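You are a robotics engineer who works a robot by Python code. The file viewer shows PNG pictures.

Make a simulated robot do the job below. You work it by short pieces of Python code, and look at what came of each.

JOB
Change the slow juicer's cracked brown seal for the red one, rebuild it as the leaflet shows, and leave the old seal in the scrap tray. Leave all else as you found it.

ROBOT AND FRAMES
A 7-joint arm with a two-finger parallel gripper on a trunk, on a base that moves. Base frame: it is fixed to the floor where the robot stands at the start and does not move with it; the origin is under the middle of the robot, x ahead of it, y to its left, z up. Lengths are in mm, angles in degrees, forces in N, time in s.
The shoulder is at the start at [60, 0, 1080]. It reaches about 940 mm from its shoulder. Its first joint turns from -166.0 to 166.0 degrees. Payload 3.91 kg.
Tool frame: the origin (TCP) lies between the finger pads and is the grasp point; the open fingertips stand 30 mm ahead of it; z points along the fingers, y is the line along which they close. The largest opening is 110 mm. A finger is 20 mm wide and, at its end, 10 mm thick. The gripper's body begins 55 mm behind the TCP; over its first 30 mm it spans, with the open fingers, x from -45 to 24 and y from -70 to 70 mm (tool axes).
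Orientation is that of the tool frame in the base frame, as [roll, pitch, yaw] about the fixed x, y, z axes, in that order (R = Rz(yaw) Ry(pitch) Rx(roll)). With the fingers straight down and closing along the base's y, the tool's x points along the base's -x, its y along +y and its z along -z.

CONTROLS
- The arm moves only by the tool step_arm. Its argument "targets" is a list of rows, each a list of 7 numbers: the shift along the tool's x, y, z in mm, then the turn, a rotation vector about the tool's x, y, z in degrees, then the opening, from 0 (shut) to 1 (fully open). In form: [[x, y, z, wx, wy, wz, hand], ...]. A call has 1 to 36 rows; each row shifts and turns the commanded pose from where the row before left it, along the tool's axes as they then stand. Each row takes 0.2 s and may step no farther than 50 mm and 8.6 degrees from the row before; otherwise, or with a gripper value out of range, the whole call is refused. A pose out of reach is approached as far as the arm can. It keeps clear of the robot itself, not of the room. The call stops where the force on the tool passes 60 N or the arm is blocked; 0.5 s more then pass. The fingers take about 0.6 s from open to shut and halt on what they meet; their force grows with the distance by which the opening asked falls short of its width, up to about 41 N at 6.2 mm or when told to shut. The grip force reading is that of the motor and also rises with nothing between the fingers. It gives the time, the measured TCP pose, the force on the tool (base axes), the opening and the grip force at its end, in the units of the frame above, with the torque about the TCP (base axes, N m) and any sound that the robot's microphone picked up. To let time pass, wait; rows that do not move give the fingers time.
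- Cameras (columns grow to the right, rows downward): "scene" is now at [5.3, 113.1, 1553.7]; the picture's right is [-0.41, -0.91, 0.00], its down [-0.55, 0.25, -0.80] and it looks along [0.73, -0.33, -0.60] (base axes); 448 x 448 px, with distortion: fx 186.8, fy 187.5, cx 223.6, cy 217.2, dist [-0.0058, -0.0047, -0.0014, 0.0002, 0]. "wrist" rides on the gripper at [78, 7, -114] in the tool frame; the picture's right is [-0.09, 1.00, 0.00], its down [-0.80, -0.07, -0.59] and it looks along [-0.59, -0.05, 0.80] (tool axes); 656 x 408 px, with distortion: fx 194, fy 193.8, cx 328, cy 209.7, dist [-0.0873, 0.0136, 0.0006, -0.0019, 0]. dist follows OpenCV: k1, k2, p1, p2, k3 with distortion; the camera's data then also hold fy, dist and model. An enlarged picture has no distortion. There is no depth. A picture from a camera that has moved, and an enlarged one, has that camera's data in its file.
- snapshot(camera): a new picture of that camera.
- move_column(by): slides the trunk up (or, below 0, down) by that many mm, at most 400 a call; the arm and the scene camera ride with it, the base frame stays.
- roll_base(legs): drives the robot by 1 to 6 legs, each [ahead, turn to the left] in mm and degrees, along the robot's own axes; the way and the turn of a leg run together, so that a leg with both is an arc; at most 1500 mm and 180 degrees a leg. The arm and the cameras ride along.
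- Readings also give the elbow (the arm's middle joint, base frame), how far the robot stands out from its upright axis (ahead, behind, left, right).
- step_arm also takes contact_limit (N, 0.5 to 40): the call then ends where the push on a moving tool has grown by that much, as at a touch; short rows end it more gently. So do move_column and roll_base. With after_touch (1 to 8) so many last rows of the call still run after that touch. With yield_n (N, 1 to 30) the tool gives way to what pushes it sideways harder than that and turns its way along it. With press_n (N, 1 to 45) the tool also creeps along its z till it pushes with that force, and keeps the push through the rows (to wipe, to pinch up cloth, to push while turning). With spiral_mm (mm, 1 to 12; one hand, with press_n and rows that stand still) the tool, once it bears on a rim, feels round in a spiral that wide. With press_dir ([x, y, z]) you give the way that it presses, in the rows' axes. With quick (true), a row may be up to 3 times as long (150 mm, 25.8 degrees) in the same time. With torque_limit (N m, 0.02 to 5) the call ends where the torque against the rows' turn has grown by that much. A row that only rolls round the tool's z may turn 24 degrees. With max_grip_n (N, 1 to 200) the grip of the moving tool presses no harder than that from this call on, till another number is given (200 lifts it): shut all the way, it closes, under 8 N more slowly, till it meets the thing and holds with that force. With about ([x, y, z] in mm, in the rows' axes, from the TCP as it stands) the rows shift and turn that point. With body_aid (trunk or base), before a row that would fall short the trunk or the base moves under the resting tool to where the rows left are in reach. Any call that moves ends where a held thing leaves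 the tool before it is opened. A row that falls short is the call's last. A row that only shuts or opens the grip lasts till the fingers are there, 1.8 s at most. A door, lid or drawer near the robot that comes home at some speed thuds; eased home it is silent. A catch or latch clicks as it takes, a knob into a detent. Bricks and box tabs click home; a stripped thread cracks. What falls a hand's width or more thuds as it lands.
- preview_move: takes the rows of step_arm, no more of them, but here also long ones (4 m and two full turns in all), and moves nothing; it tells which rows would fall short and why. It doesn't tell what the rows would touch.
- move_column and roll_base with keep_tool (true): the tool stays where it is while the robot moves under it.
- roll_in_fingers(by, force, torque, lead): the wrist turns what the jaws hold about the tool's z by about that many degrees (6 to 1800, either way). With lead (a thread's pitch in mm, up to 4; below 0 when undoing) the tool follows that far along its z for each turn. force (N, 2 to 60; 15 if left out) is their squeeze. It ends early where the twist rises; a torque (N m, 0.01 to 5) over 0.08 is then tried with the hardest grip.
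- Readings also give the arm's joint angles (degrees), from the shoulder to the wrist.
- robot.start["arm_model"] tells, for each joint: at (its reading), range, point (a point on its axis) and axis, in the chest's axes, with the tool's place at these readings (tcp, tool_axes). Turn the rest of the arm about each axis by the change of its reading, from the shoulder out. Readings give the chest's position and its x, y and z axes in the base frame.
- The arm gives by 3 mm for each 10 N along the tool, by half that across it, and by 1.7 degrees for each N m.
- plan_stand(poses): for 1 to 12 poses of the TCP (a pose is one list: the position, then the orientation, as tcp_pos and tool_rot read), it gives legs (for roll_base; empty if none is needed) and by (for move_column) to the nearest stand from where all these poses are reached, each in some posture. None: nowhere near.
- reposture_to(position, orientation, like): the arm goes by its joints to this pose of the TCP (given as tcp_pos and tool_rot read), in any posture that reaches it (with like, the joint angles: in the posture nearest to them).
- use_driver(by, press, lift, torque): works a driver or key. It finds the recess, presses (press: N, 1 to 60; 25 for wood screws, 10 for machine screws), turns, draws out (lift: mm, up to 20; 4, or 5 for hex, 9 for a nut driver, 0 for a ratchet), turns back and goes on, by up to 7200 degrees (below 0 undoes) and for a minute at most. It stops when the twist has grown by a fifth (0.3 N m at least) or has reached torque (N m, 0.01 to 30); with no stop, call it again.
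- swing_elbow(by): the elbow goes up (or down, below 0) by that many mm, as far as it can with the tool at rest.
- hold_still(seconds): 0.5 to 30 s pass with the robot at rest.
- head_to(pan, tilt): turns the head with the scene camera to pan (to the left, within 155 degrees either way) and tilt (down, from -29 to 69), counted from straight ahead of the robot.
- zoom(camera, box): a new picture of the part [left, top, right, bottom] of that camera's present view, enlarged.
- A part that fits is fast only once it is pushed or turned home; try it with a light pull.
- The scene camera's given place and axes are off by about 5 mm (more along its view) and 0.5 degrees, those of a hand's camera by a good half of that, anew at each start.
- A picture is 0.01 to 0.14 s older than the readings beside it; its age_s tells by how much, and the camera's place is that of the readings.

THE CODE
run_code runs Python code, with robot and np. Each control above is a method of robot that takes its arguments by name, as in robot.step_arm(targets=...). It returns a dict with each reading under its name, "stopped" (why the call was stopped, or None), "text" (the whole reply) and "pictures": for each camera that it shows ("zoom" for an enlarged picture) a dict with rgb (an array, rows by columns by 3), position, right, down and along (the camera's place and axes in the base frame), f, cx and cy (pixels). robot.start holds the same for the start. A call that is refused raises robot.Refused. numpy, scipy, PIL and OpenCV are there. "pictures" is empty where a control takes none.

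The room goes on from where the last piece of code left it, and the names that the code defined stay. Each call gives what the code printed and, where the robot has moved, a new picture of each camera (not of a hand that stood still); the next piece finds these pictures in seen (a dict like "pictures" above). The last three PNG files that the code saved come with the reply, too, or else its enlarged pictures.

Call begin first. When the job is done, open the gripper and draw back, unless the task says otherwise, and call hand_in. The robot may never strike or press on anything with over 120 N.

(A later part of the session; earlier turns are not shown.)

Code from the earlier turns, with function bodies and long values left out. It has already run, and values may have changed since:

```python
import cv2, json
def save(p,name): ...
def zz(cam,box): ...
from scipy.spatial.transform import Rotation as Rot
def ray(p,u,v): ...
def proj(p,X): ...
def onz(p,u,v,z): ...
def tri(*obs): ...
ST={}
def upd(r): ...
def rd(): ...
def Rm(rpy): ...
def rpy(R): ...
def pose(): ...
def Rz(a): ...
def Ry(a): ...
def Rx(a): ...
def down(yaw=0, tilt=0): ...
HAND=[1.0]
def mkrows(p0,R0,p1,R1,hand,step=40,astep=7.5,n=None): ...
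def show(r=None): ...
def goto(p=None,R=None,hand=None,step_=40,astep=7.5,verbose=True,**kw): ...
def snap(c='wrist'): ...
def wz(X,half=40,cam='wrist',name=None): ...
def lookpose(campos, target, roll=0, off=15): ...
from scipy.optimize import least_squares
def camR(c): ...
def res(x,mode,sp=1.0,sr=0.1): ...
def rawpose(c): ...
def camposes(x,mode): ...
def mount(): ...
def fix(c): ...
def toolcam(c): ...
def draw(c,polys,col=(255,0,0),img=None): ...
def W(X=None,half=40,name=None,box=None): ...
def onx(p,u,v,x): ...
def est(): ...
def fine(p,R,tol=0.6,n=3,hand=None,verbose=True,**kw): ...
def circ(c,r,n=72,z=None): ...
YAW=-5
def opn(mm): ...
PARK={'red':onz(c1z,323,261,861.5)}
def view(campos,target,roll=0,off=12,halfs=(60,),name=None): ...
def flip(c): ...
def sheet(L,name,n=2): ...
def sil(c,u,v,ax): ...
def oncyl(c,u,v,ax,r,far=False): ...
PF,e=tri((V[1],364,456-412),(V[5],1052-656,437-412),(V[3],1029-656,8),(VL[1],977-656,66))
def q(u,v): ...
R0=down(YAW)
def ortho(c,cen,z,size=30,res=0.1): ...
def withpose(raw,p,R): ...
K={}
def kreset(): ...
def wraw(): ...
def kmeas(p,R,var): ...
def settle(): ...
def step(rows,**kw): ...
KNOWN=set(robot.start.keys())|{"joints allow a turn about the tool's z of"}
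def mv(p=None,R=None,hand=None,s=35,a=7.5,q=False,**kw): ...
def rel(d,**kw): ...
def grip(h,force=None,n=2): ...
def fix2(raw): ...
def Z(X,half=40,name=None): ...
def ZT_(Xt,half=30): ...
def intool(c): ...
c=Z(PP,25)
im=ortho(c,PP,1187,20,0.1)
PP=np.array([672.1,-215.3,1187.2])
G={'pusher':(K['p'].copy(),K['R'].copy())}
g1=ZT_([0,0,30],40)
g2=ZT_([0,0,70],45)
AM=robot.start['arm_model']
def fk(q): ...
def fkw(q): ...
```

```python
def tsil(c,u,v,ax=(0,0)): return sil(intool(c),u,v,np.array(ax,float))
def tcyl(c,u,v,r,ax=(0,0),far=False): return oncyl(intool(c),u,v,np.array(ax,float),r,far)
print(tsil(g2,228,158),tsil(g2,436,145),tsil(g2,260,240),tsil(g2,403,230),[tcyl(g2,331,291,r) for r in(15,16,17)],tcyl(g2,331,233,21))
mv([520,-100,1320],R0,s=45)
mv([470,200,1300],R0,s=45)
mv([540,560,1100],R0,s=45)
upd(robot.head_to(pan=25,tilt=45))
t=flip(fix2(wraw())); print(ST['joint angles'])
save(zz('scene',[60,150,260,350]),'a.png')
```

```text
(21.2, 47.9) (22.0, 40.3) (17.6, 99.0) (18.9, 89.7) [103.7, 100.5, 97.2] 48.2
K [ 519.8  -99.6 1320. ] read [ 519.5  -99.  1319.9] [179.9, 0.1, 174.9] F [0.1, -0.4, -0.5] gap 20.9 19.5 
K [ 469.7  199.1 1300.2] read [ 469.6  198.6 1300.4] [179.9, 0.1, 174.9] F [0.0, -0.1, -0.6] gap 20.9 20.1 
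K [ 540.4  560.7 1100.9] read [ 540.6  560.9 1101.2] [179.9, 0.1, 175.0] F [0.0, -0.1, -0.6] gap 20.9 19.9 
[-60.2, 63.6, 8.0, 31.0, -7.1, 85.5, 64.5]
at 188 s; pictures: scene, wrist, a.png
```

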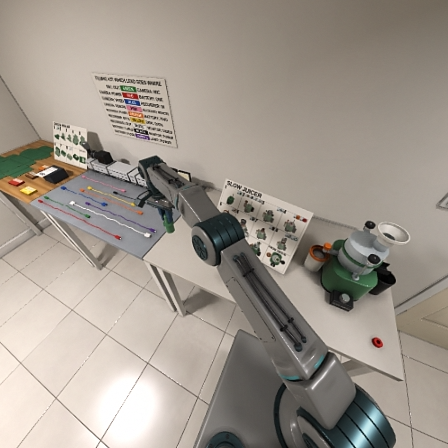

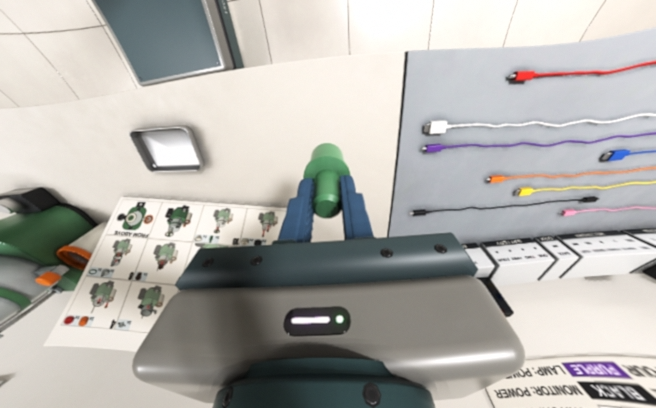

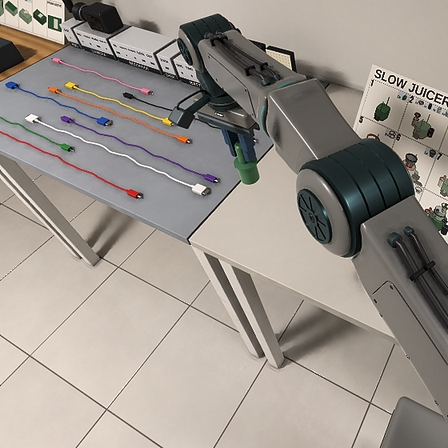

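```python
def touch(maxd=30,lim=3,s=1.5,**kw):
    n=int(np.ceil(maxd/s)); d=K['R'].T@np.array([0,0,-s])
    for i in range(0,n,36):
        r=step([[*d,0,0,0,HAND[0]]]*min(36,n-i),contact_limit=lim,**kw)
        if r['stopped']: break
    z=settle(); print('touch' if r['stopped'] else 'NO TOUCH','K',K['p'],'read',z['pt'],'F',ST['force'],'T',ST['wrist_torque'],'gap',ST['finger_gap']); return r
mv([510,560,968],R0,s=30)
r=touch(40)
if r['stopped']:
    PARK['pusher']=(K['p'].copy(),K['R'].copy())
    grip(opn(45)); rel([0,0,70],s=15)
    save(ZT_([0,0,110],40),'a.png')
```

```text
K [510.4 560.3 967.7] read [510.9 560.7 967.5] [179.9, 0.1, 175.0] F [0.4, -0.4, -1.0] gap 20.9 19.6 
  >> stopped in row 19 the force on the tool changed by as much as was asked; the commanded pose now lies on the row's line, as far along as the tool got
touch K [510.4 560.5 943.2] read [510.5 560.7 943.2] F [0.0, -0.4, 0.7] T [0.02, -0.03, 0.04] gap 20.9
gap 45.0 gf 0.0 F [-0.6, -0.1, -0.3] T [0.02, 0.02, 0.01] 
K [ 510.5  560.1 1013.1] read [ 510.8  559.6 1012.9] [179.9, 0.1, 175.0] F [-0.9, 0.4, -0.6] gap 45.0 0.0
at 198 s; pictures: scene, wrist, a.png
```

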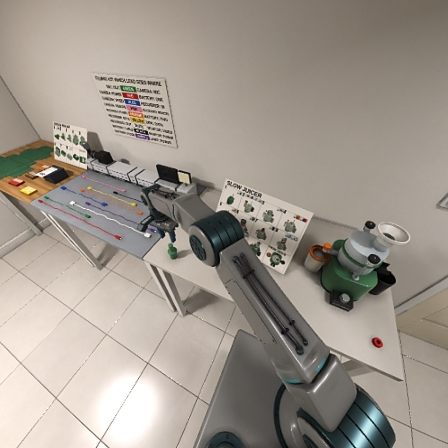

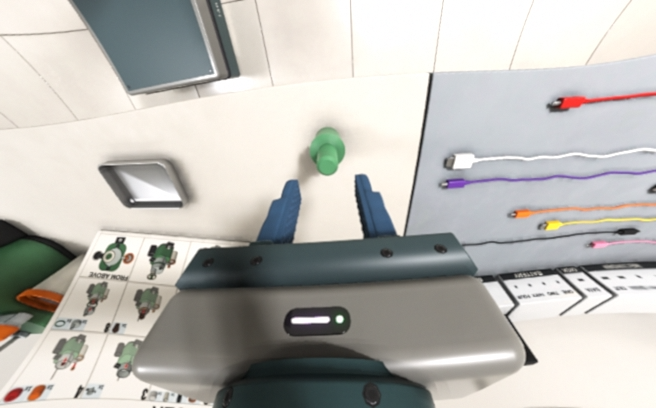

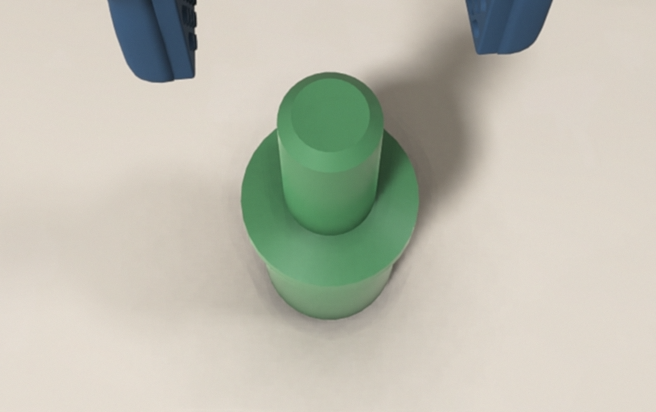

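```python
mv([480,480,1150],R0,s=45,q=True); mv([470,200,1280],R0,s=45,q=True,hand=1); mv([560,-120,1290],R0,s=45,q=True); mv([672,-215,1260],R0,s=45)
upd(robot.head_to(pan=-18,tilt=42))
print(ST['joint angles'],ST['elbow'])
def ik(p,R,ey,q0):
    def f(q):
        P,t,Rr=fkw(q); return np.r_[t-p,Rot.from_matrix(Rr@R.T).as_rotvec(degrees=True)*5,P[3][1]-ey]
    s=least_squares(f,q0); return s.x,np.abs(s.fun).max()
for ey in(-120,-180,-230,-270):
    q,e=ik(K['p'],R0,ey,ST['joint angles']); print(ey,q,e,fkw(q)[0][3])
```

```text
K [ 672.4 -215.7 1260.2] read [ 672.9 -216.3 1260.4] [-179.9, -0.3, 175.0] F [-0.1, -0.4, -0.4] gap 109.5 0.0 
[-2.5, 26.5, -25.5, 75.3, 11.0, 81.0, -22.2] [358.5, -58.7, 1485.0]
-120 [ 23.3  24.8  13.   75.9  -5.5  79.9 -10.2] 4.547473508864641e-13 [ 334.5 -120.  1489.6]
-180 [ 44.   30.3  46.5  75.9 -21.7  82.7   1.5] 1.3361045603232924e-10 [ 322.3 -180.  1474.9]
-230 [ 53.5  38.7  68.   75.9 -35.5  87.8  10.9] 3.410605131648481e-13 [ 321.1 -230.  1447.6]
-270 [ 56.9  48.   83.5  75.9 -47.8  94.7  18.6] 1.5916157281026244e-11 [ 328.8 -270.  1411.3]
at 208 s; pictures: scene, wrist
```

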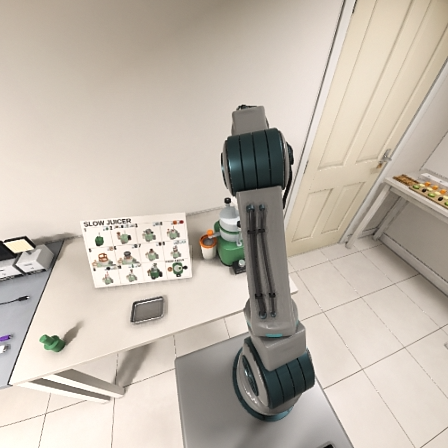

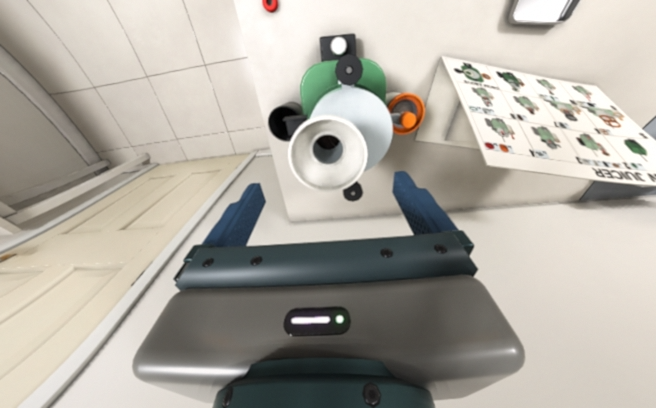

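```python
mv([620,-200,1340],R0,q=True)
q,e=ik(K['p'],R0,-190,[44,30,46,76,-21,82,1]); print(q,e)
r=upd(robot.reposture_to(position=K['p'].tolist(),orientation=rpy(R0).tolist(),like=q.tolist())); print(ST['joint angles'],ST['elbow'],r['stopped'])
kreset()
mv([672,-215,1290],R0,q=True); mv([672,-215,1225],R0)
print(ST['joint angles'],ST['elbow'])
cF=Z([672,-215,1160],45); save(ortho(cF,PP,1166,50,0.15),'a.png')
save(zz('scene',[185,170,275,260]),'b.png')
```

```text
[ 59.7  27.4  69.4  76.2 -25.5  93.2   6.1] 2.702904566831421e-10
[58.2, 25.7, 65.8, 76.1, -23.4, 92.6, 4.5] [273.6, -179.6, 1496.5] None
K [ 672.4 -215.2 1225.1] read [ 673.  -215.6 1225.2] [-180.0, -0.1, 175.1] F [0.0, 0.8, -0.4] gap 109.5 0.1 
[51.2, 36.4, 59.9, 80.3, -31.4, 80.9, 8.8] [321.0, -221.6, 1454.1]
at 216 s; pictures: scene, wrist, a.png, b.png
```

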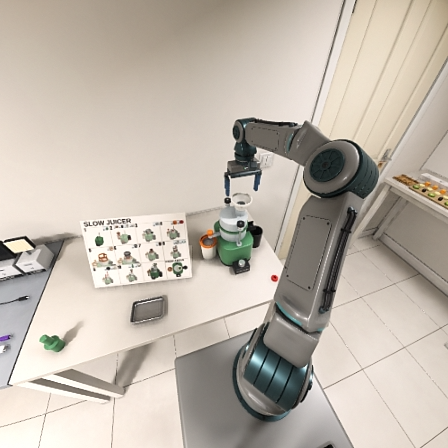

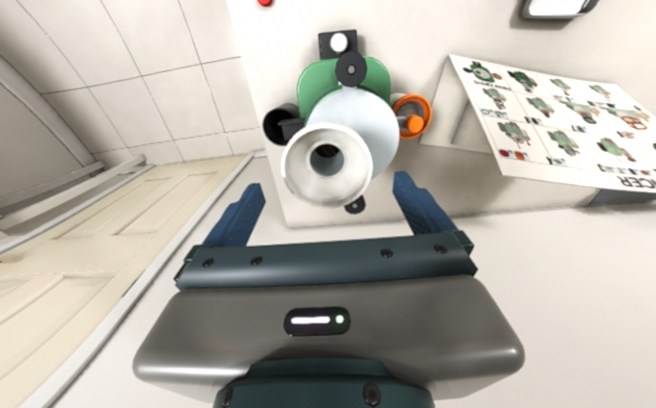

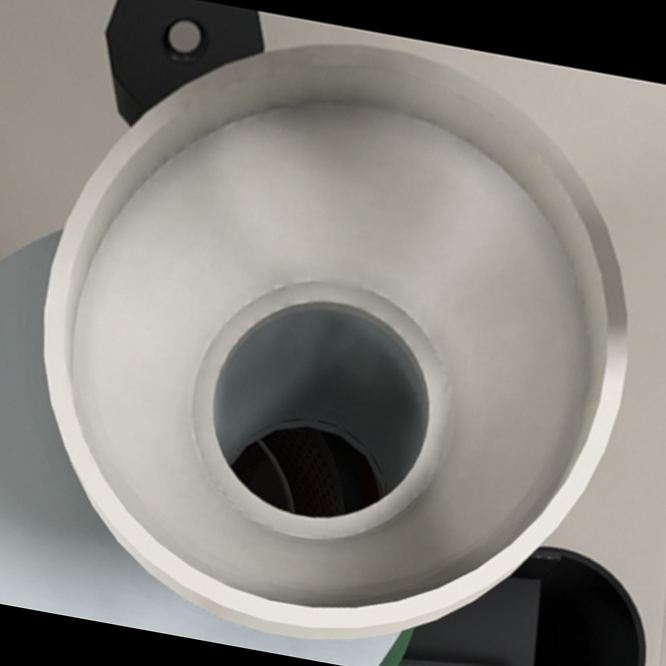

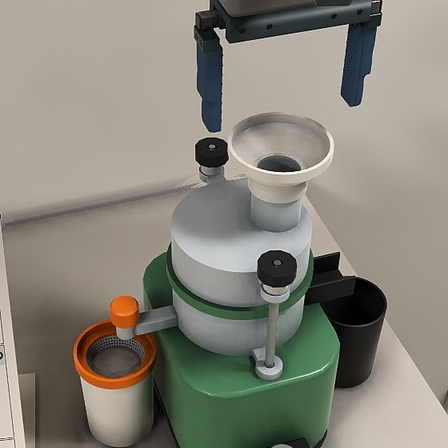

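```python
def SZ(X,half=25):
    p=snap('scene');u,v=proj(p,X)[0];u=min(max(u,half),448-half);v=min(max(v,half),448-half)
    return zz('scene',[float(u-half),float(v-half),float(u+half),float(v+half)])
mv([671.8,-215.7,1176],R0,contact_limit=6)
grip(0,18)
G['funnel']=(K['p'].copy(),K['R'].copy())
f0=ZT_([0,0,25],65)
r=rel([0,0,10],s=2.5,contact_limit=10)
f1=ZT_([0,0,25],65); sheet([f0,f1,SZ([672,-215,1150],25)],'a.png')
```

```text
K [ 671.7 -215.8 1176. ] read [ 671.5 -215.9 1176. ] [-180.0, -0.1, 175.1] F [-1.0, -0.7, -0.4] gap 109.5 0.2 
gap 87.3 gf 16.3 F [-0.2, 0.6, 0.7] T [0.0, 0.0, 0.0] 
K [ 671.7 -215.5 1185.8] read [ 671.5 -214.7 1185.8] [-179.9, -0.1, 175.1] F [-0.3, -0.1, -0.6] gap 87.3 15.6
at 223 s; pictures: scene, wrist, a.png
```

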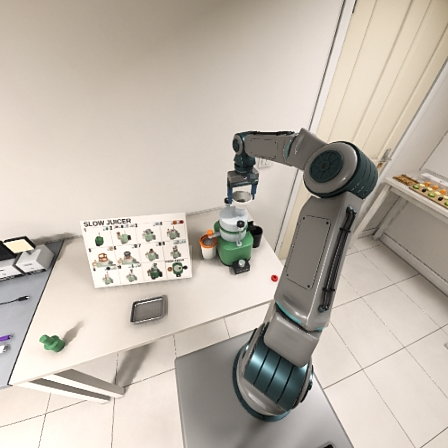

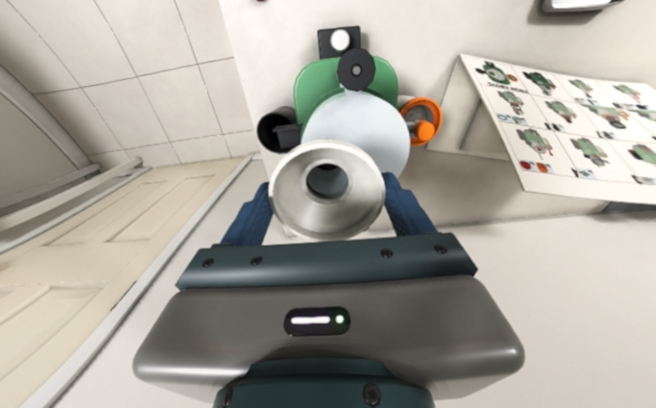

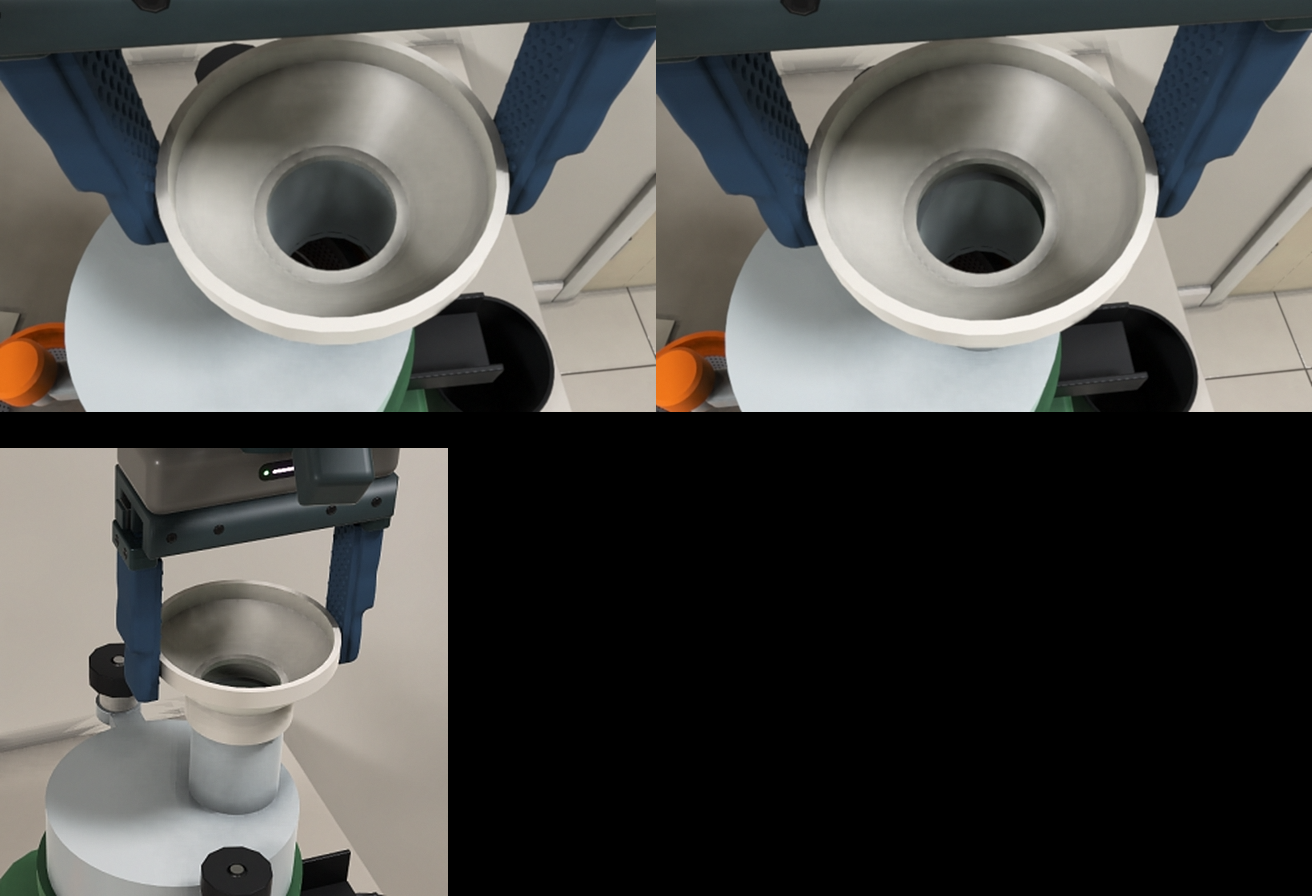

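```python
r=rel([0,0,15],s=5,contact_limit=8,q=True)
mv([672,-215,1270],R0,q=True)
mv([540,-100,1270],R0,s=45,q=True); mv([500,250,1200],R0,s=45,q=True); mv([560,450,1080],R0,s=45,q=True); mv([622,475,1000],R0)
mv([622,475,925],R0,contact_limit=6)
print(ST['joint angles'],ST['elbow'])
r=touch(40)
if r['stopped']:
    PARK['funnel']=(K['p'].copy(),K['R'].copy())
    grip(1); rel([0,0,70],s=15)
    save(ZT_([0,0,90],50),'a.png')
```

```text
K [622.  474.5 999.9] read [622.  474.  999.8] [179.9, 0.1, 174.9] F [-0.3, -0.3, -0.8] gap 87.3 16.1 
K [622.2 474.9 925.1] read [622.5 474.6 925.4] [179.9, 0.0, 174.9] F [-0.4, -0.4, -0.5] gap 87.3 15.7 
[108.1, -77.2, 127.4, 51.3, 55.1, 71.1, 31.2] [331.8, 298.3, 1223.0]
  >> stopped in row 17 the force on the tool changed by as much as was asked; the commanded pose now lies on the row's line, as far along as the tool got
touch K [622.2 474.8 903.9] read [622.1 474.5 903.9] F [0.4, 0.2, 0.5] T [-0.04, 0.0, -0.03] gap 87.3
gap 110.2 gf 0.1 F [0.5, 0.5, 0.9] T [-0.01, -0.01, 0.03] 
K [622.4 474.9 973.5] read [623.2 475.9 972.8] [179.9, 0.1, 174.9] F [0.4, -0.5, 0.2] gap 110.2 0.0
at 247 s; pictures: scene, wrist, a.png
```

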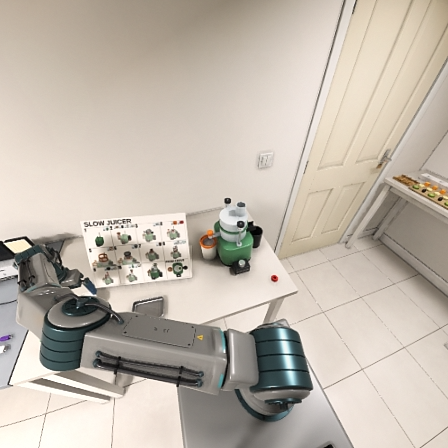

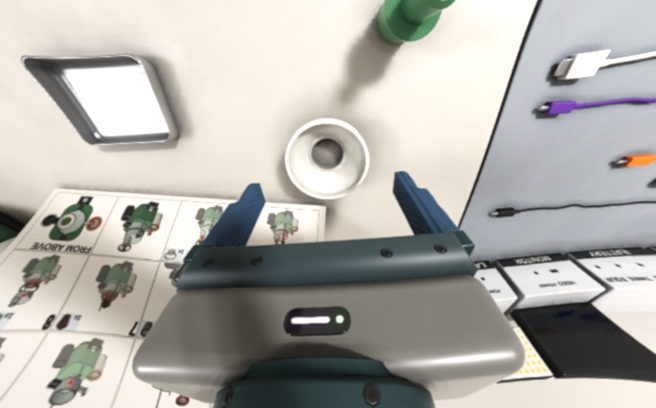

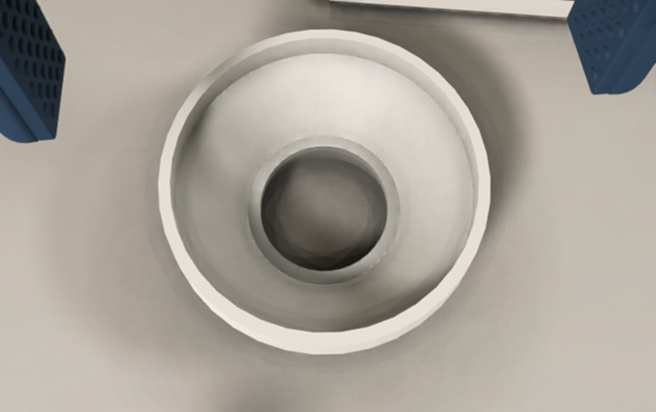

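```python
mv([580,450,1100],R0,s=45,q=True); mv([520,250,1250],R0,s=45,q=True); print(ST['joint angles'],ST['elbow'])
mv([580,-120,1300],R0,s=45); print(ST['joint angles'],ST['elbow'])
```

```text
[80.3, -30.5, 100.4, 95.9, 30.5, 79.7, 15.9] [178.2, 163.7, 1481.6]
K [ 580.3 -119.7 1299.6] read [ 580.4 -119.5 1299.5] [179.9, 0.0, 174.9] F [0.2, 0.8, 0.6] gap 110.2 0.1 
[123.2, -18.4, 101.2, 94.9, 18.3, 81.9, -23.9] [268.7, 39.5, 1519.0]
at 254 s; pictures: scene, wrist
```

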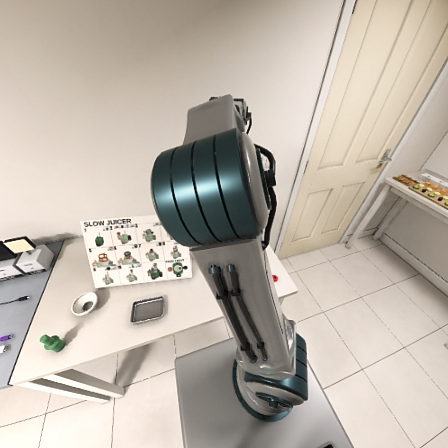

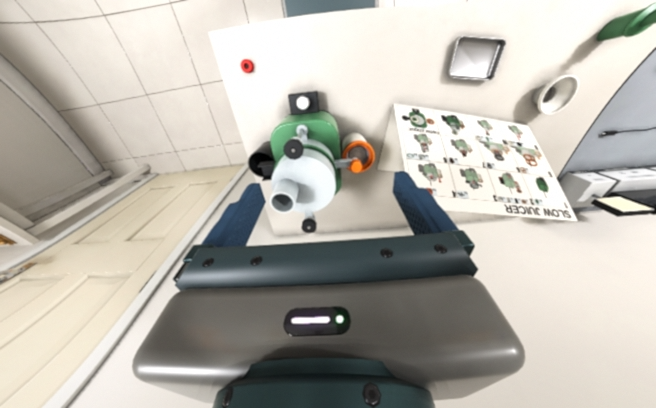

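```python
QR=[59.7,27.4,69.4,76.2,-25.5,93.2,6.1]
def repost():
    mv([620,-200,1340],R0,s=45,q=True)
    r=upd(robot.reposture_to(position=[620,-200,1340],orientation=rpy(R0).tolist(),like=QR)); print(ST['joint angles'],ST['elbow'],r['stopped'])
    kreset()
repost()
mv([PF[0],PF[1],1250],R0,q=True,hand=opn(46)); mv([PF[0],PF[1],1200],R0,q=True); mv([PF[0],PF[1],1160],R0)
n0=Z(PF,20); print(ST['joint angles'],ST['elbow'])
def grid(im,res,stepmm=5):
    im=im.copy();n=im.shape[0]
    cv2.drawMarker(im,(n//2,n//2),(255,0,0),cv2.MARKER_CROSS,15,1); return im
sheet([n0,grid(ortho(n0,PF,1111.3,20,0.1),0.1)],'a.png')
```

```text
[59.0, 26.3, 67.1, 76.6, -24.1, 92.1, 4.9] [270.9, -184.4, 1494.0] None
K [ 593.1 -176.9 1159.9] read [ 592.9 -177.7 1159.8] [-179.8, -0.2, 174.9] F [0.4, -0.6, -0.7] gap 46.1 0.1 
[61.7, 26.9, 62.7, 106.3, -26.8, 63.3, 11.4] [265.1, -198.2, 1492.3]
at 265 s; pictures: scene, wrist, a.png
```

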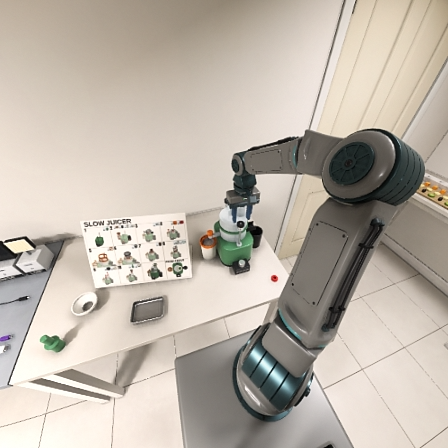

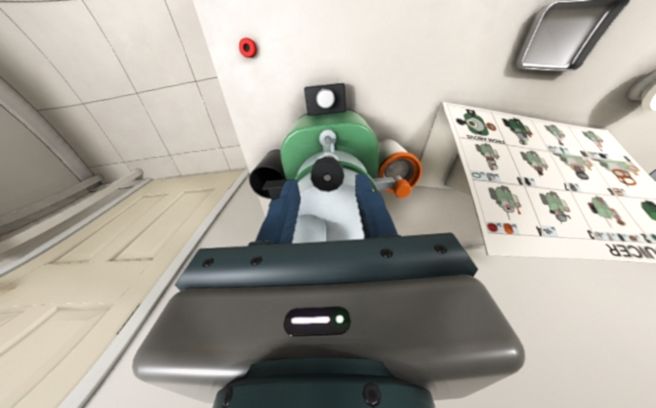

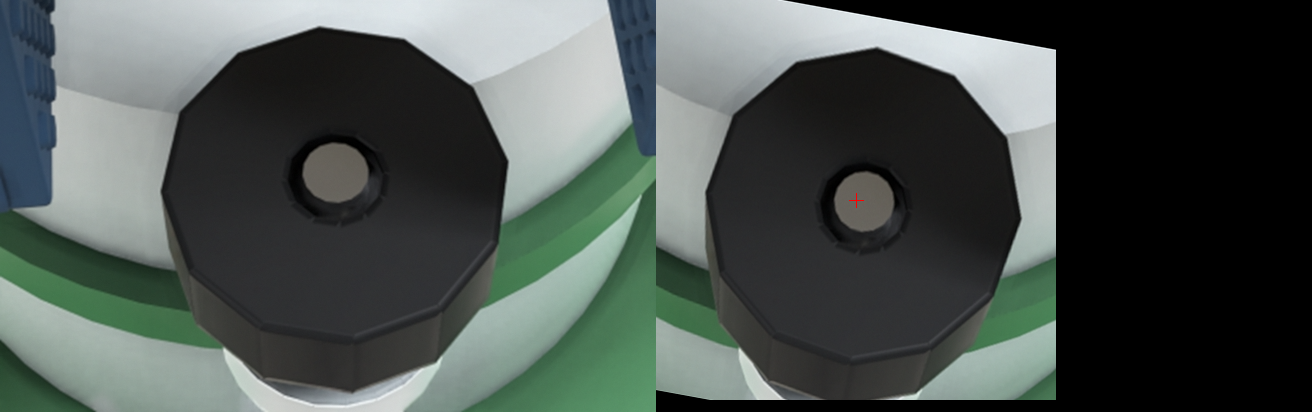

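```python
PF=np.array([593.0,-177.3,1111.5])
mv([PF[0],PF[1],1160],down(-50),q=True)
mv([PF[0],PF[1],1127.5],down(-50),contact_limit=6)
grip(0,40)
na=ZT_([0,0,18],22)
for i in range(6):
    r=step([[0,0,0,0,0,-5,0]]*1); rd(); print(ST['tool_rot'],ST['force'],ST['wrist_torque'],r['stopped'])
    if abs(ST['wrist_torque'][2])>0.8: break
settle(); nb=ZT_([0,0,18],22); sheet([na,nb,SZ(PF,12)],'a.png')
```

```text
K [ 592.7 -177.2 1127.7] read [ 591.7 -176.7 1128.4] [-179.8, -0.2, 129.9] F [0.0, -0.3, -0.9] gap 46.1 0.1 
gap 30.0 gf 40.7 F [3.6, 2.3, -0.2] T [0.02, 0.06, 0.01] 
[-180.0, 0.1, 134.7] [2.4, 0.9, 0.4] [0.01, 0.05, -0.04] None
[-180.0, -0.1, 139.8] [2.5, -0.8, 0.4] [-0.04, 0.04, -0.01] None
[-180.0, 0.1, 144.6] [2.4, -1.6, 0.5] [-0.02, 0.02, -0.04] None
[179.9, 0.1, 150.0] [2.2, -0.9, 2.7] [0.01, 0.05, -0.04] None
[-180.0, 0.0, 154.7] [2.4, -1.6, 3.5] [0.01, -0.02, -0.05] None
[179.9, -0.1, 159.9] [2.8, -1.4, 2.8] [0.01, 0.03, -0.04] None
at 278 s; pictures: scene, wrist, a.png
```

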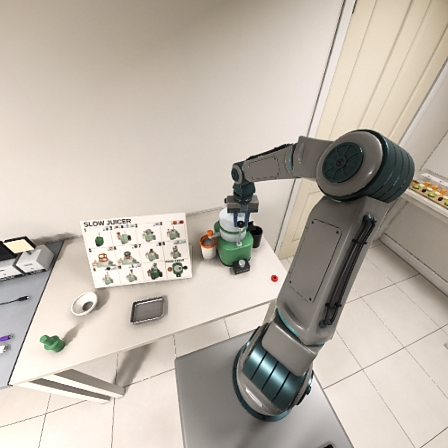

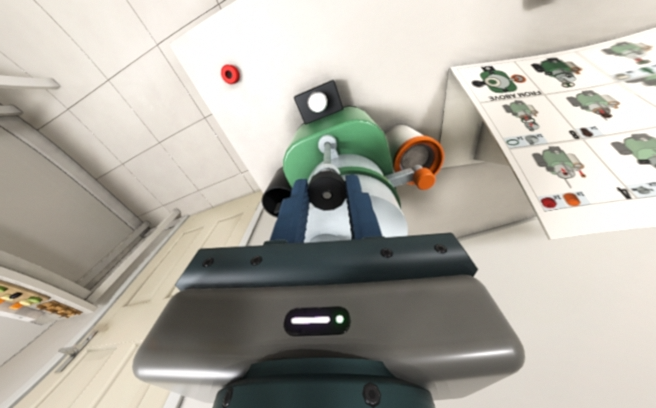

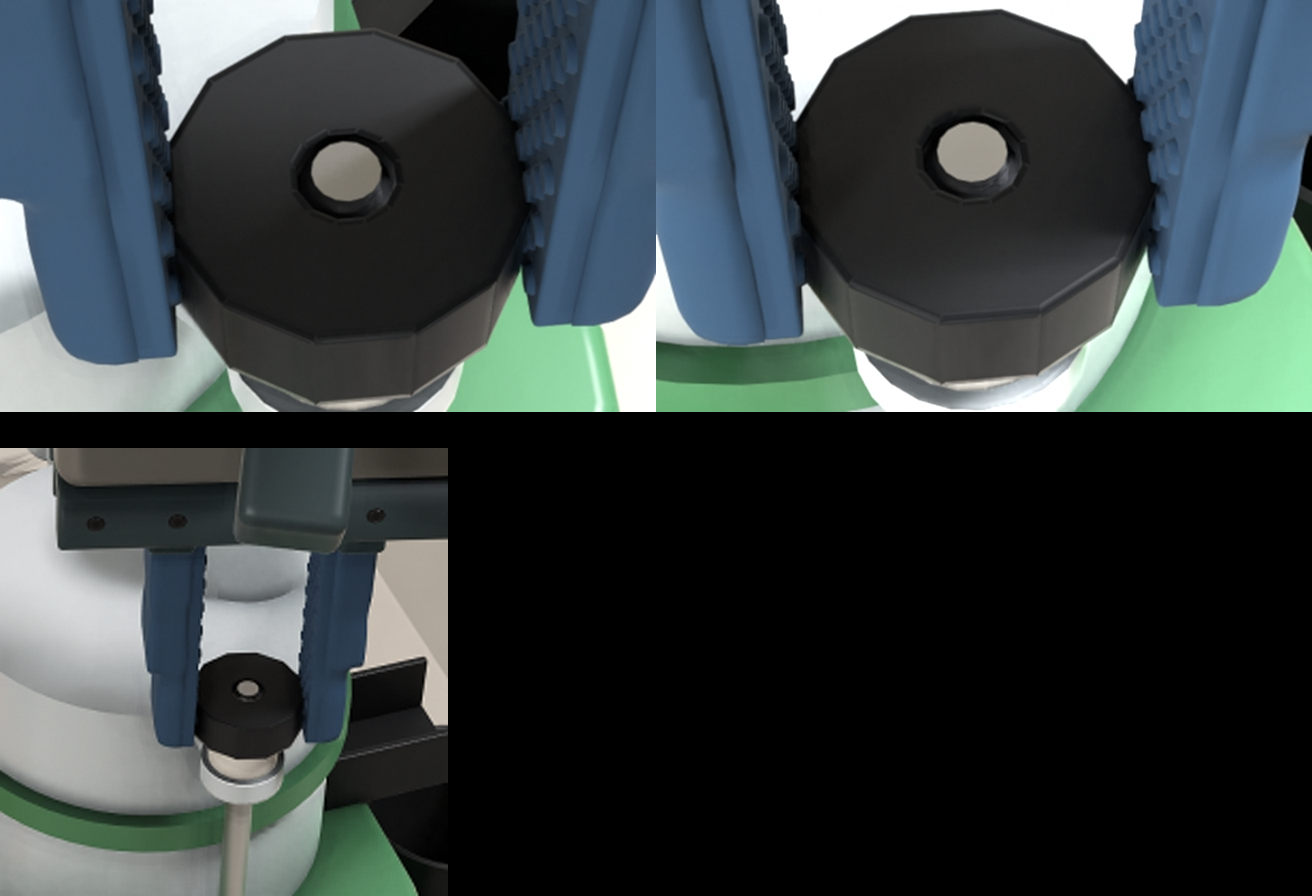

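```python
TURN=30
def nutpic():
    return intool(flip(fix2(wraw_box([300,172,354,206]))))
def wraw_box(box):
    r=robot.zoom(camera='wrist',box=box); upd({k:v for k,v in r.items() if k in('tcp_pos','tool_rot')}); z=r['pictures']['zoom']; z['tcp'],z['R']=pose(); return z
pics=[nutpic()]
for i in range(5):
    r=step([[0,0,-0.1,0,0,-15,0]]*2,torque_limit=0.5) if False else step([[0,0,-0.1,0,0,-7.5,0]]*4); rd(); TURN+=30
    print(TURN,ST['tcp_pos'],ST['tool_rot'],ST['force'],ST['wrist_torque'],r['stopped'],ST['joint angles'][6])
    if abs(ST['wrist_torque'][2])>0.5 or abs(ST['force'][2])>12: break
pics.append(nutpic()); sheet(pics+[SZ(PF,12)],'a.png'); print(K['p'])
```

```text
60 [593.7, -175.9, 1128.2] [-180.0, 0.0, -169.9] [2.2, -1.1, 0.3] [-0.02, 0.02, -0.02] None 1.4
90 [593.7, -176.0, 1128.3] [-180.0, 0.0, -140.1] [0.0, 0.4, 0.5] [-0.02, 0.0, -0.02] None -23.3
120 [593.7, -176.0, 1128.4] [-179.9, 0.1, -110.0] [4.3, 1.2, 1.0] [0.01, 0.0, -0.05] None -48.8
150 [593.7, -176.0, 1128.5] [-180.0, -0.1, -79.9] [0.1, 0.4, -0.2] [0.02, -0.01, 0.04] None -74.4
180 [592.8, -176.8, 1129.0] [180.0, 0.0, -50.1] [1.5, -0.8, -2.4] [0.02, 0.02, 0.01] None -100.5
[ 592.7 -177.2 1129.7]
at 287 s; pictures: scene, wrist, a.png
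```

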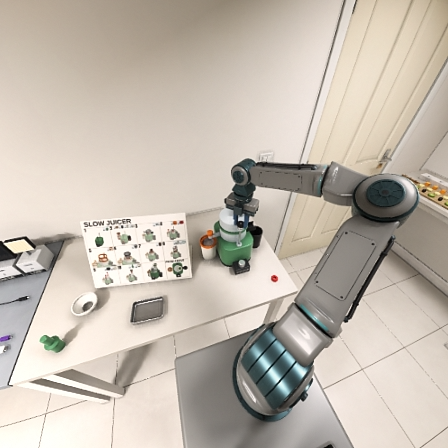

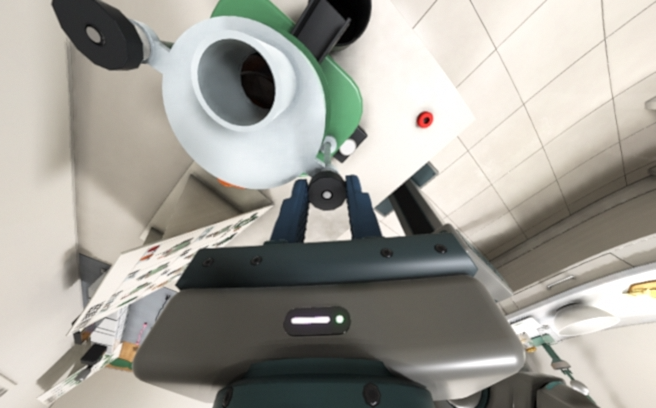

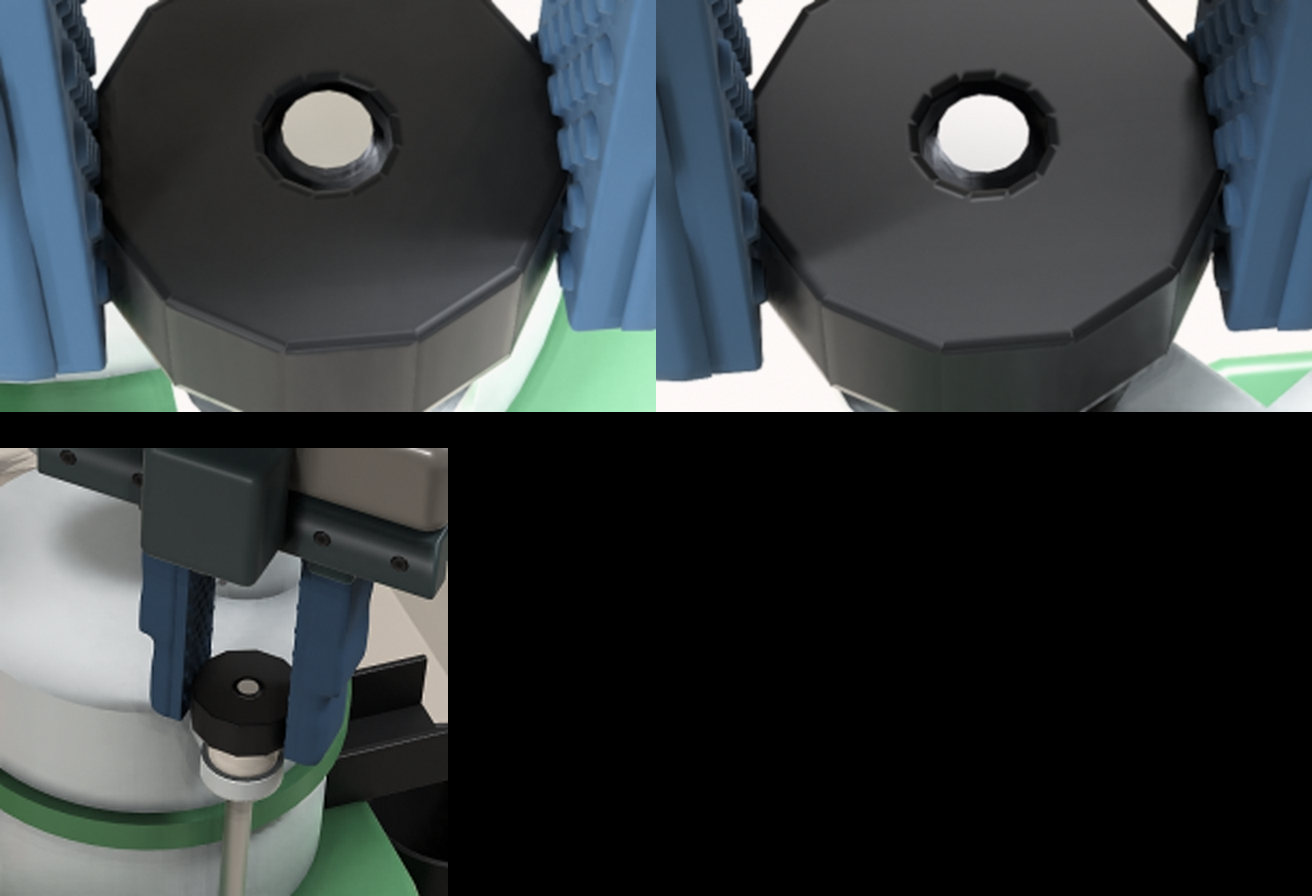

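```python
grip(opn(44))
PF[0]+=0.4
mv([PF[0],PF[1]+0.2,1128.3],down(-20),a=8)
r=upd(robot.roll_in_fingers(by=-720,force=15,lead=-1.25)); print(r['text'])
kreset(); sheet([nutpic(),SZ(PF,12)],'a.png')
```

```text
gap 44.0 gf 0.0 F [-0.1, -0.2, -0.5] T [0.0, -0.02, 0.01] 
K [ 593.5 -177.  1128.1] read [ 593.6 -176.7 1127.6] [180.0, -0.1, 160.2] F [0.0, 0.3, 0.1] gap 44.0 0.0 
time_s: 342.6
tcp_pos: [592.7, -175.8, 1129.4]
tool_rot: [179.4, 0.2, -19.6]
force: [-0.6, -0.5, 1.3]
mean force: [0.05, 0.19, 0.01]
wrist_torque: [-0.01, 0.0, -0.01]
finger_gap: 47.6
finger_force: 0.0
joint angles: [64.2, 34.2, 68.9, 108.7, -36.4, 63.3, -145.8]
elbow: [274.1, -236.9, 1470.4]
trunk travel left (down, up): [-606.0, 4.0]
robot x, y, heading: [101.3, -35.6, -4.9]
stands out: [604.0, 253.0, 258.0, 264.0]
chest position: [100.0, -32.3, 1160.9]
chest axes: [[0.9966, -0.0828, 0.0], [0.0828, 0.9966, 0.0], [0.0, 0.0, 1.0]]
head pan, tilt: [-18.0, 42.0]
fingers rolled: -720.0
strokes: 5
at 343 s; pictures: scene, wrist, a.png
```

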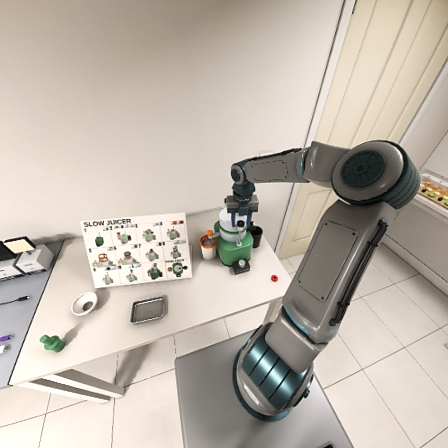

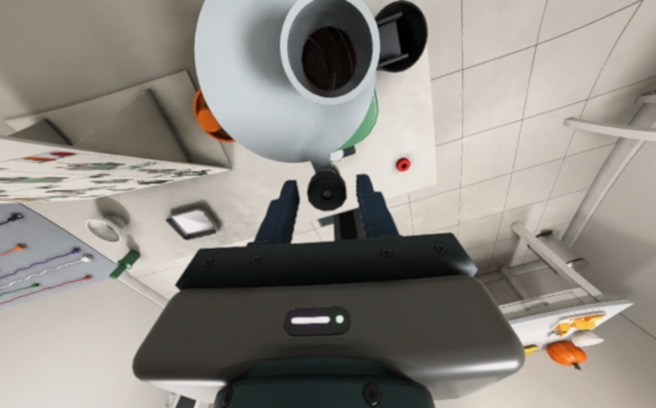

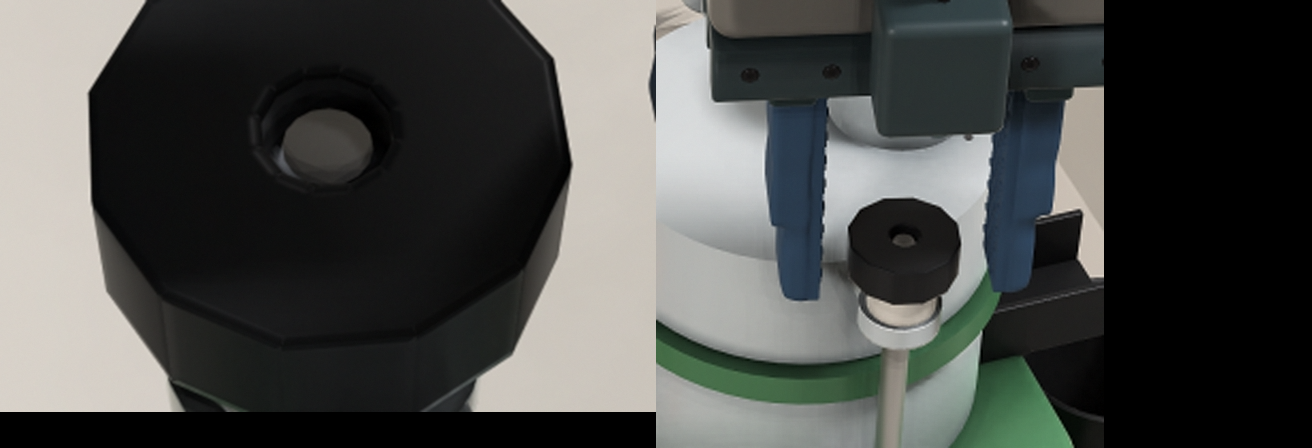

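```python
r=upd(robot.roll_in_fingers(by=-1440,force=15,lead=-1.25)); print({k:v for k,v in r.items() if k not in KNOWN},r['stopped'],r['tcp_pos'],r['tool_rot'],r['finger_gap'])
kreset(); sheet([nutpic(),SZ(PF,12)],'a.png')
```

```text
{'fingers rolled': -570.0, 'strokes': 4} it has come off its thread and is still held [594.7, -175.8, 1138.0] [179.3, 0.4, 10.6] 30.3
at 387 s; pictures: scene, wrist, a.png
```

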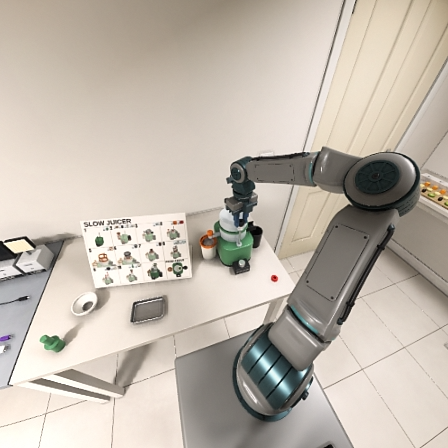

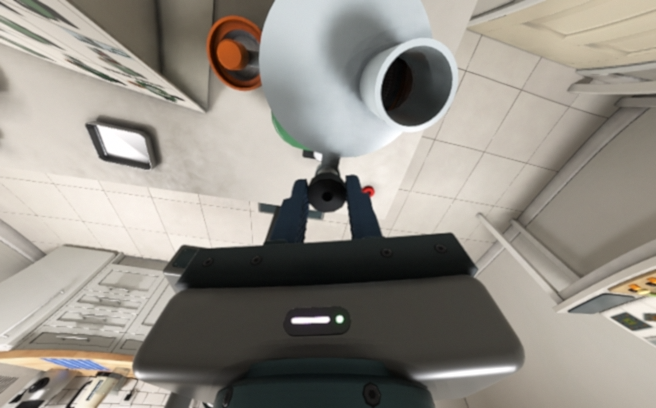

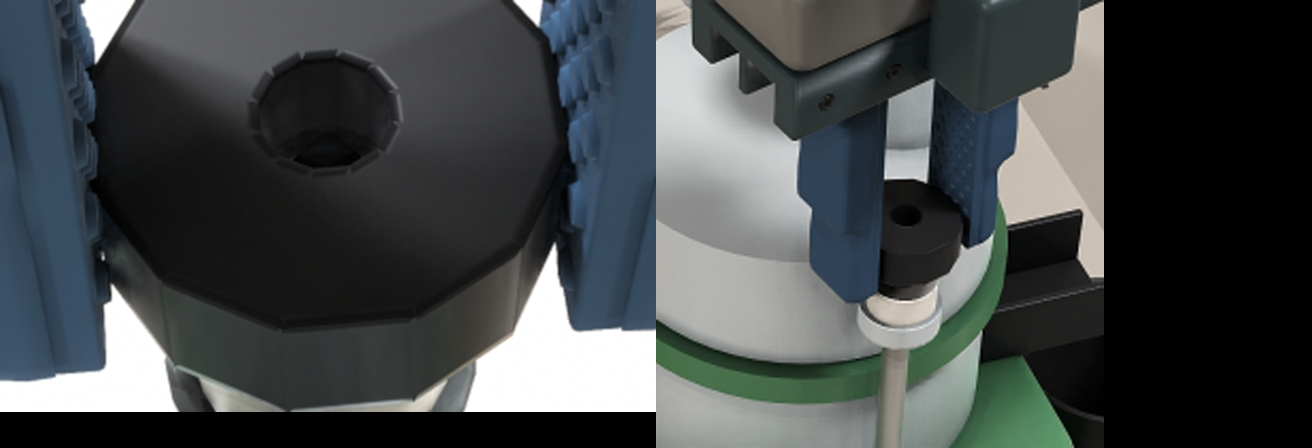

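```python
print(ST['joint angles'],K['p'])
rel([0,0,20],s=4,contact_limit=6)
sv=SZ(PF,12)
rel([0,0,45],q=True)
def yaw_now(): 
    x=K['R'][:,1]; return np.degrees(np.arctan2(-x[0],x[1]))
def unwind(to=YAW):
    # pick the way that brings joint 7 back towards its middle
    y=yaw_now(); j=ST['joint angles'][6]
    d=min([(to-y+180)%360-180+k*360 for k in(-1,0,1)],key=lambda d:abs(j-d))
    n=int(np.ceil(abs(d)/100))
    for i in range(1,n+1): mv(None,down(y+d*i/n),a=8.3,q=True)
unwind(); print(ST['joint angles'],ST['finger_gap'])
nh=nutpic(); sheet([sv,nh,SZ(K['p']-[0,0,25],12)],'a.png')
```

```text
[67.7, 40.7, 77.9, 108.1, -43.9, 69.0, -169.8] [ 593.8 -175.3 1137.4]
K [ 593.8 -175.5 1156.8] read [ 593.7 -175.7 1156.2] [179.3, 0.4, 10.6] F [-0.8, -0.3, -0.6] gap 43.9 0.0 
[51.9, 18.1, 47.5, 102.1, -14.4, 66.2, 0.4] 43.9
at 396 s; pictures: scene, wrist, a.png
```

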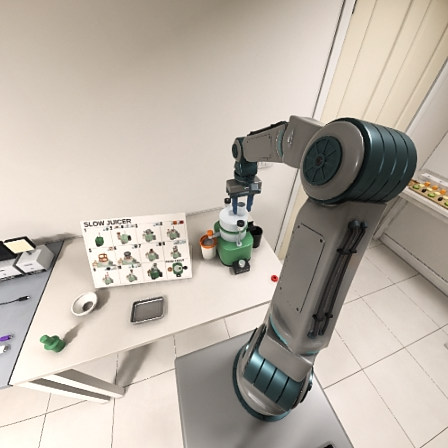

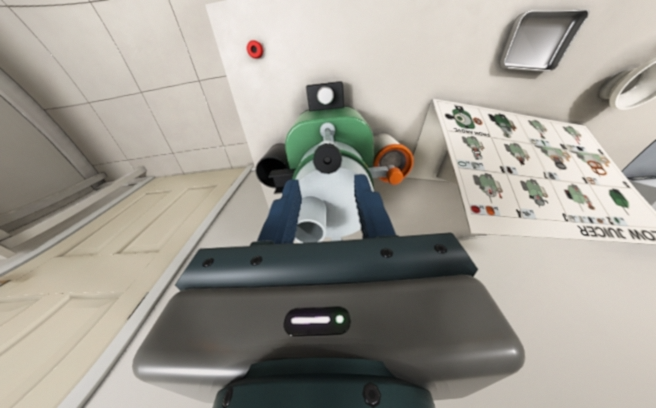

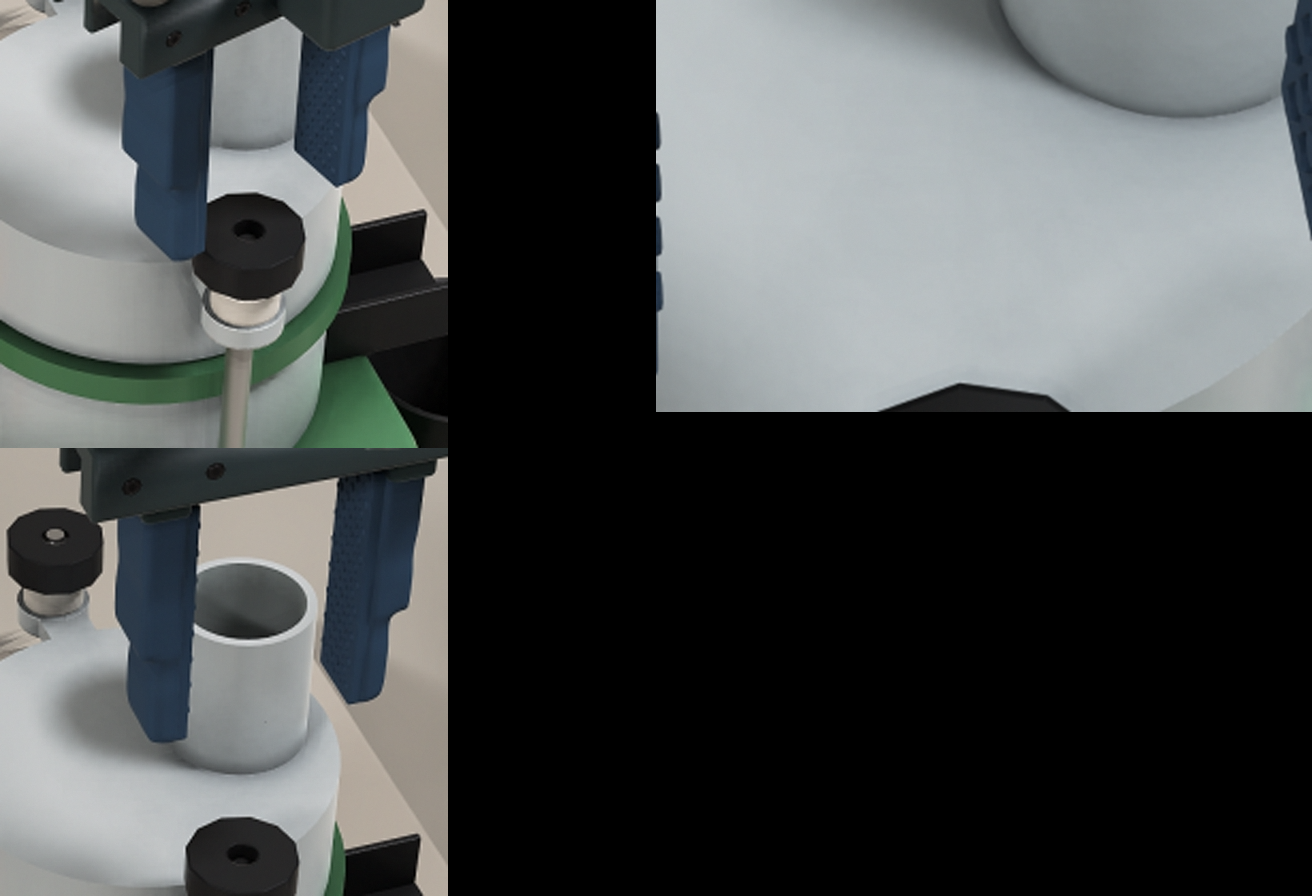

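```python
def roll(by,**kw):
    r=upd(robot.roll_in_fingers(by=by,**kw)); print({k:v for k,v in r.items() if k not in KNOWN},r['stopped'],r['tcp_pos'],r['tool_rot'],'gap',r['finger_gap'],r['finger_force'],r['force'],r['wrist_torque'],r['joint angles'][6])
    HAND[0]=0 if r['finger_force']>3 else opn(r['finger_gap'])
    kreset(); return r
mv([PF[0],PF[1],1165],R0,hand=opn(46))
n1=Z(PF,20); sheet([n1,grid(ortho(n1,PF,1115.5,20,0.1),0.1),SZ(PF,12)],'a.png',3)
```

```text
K [ 593.4 -177.7 1164.9] read [ 593.3 -179.2 1164.7] [179.9, -0.2, 174.8] F [0.2, 0.4, 0.5] gap 46.0 0.1
at 398 s; pictures: scene, wrist, a.png
```

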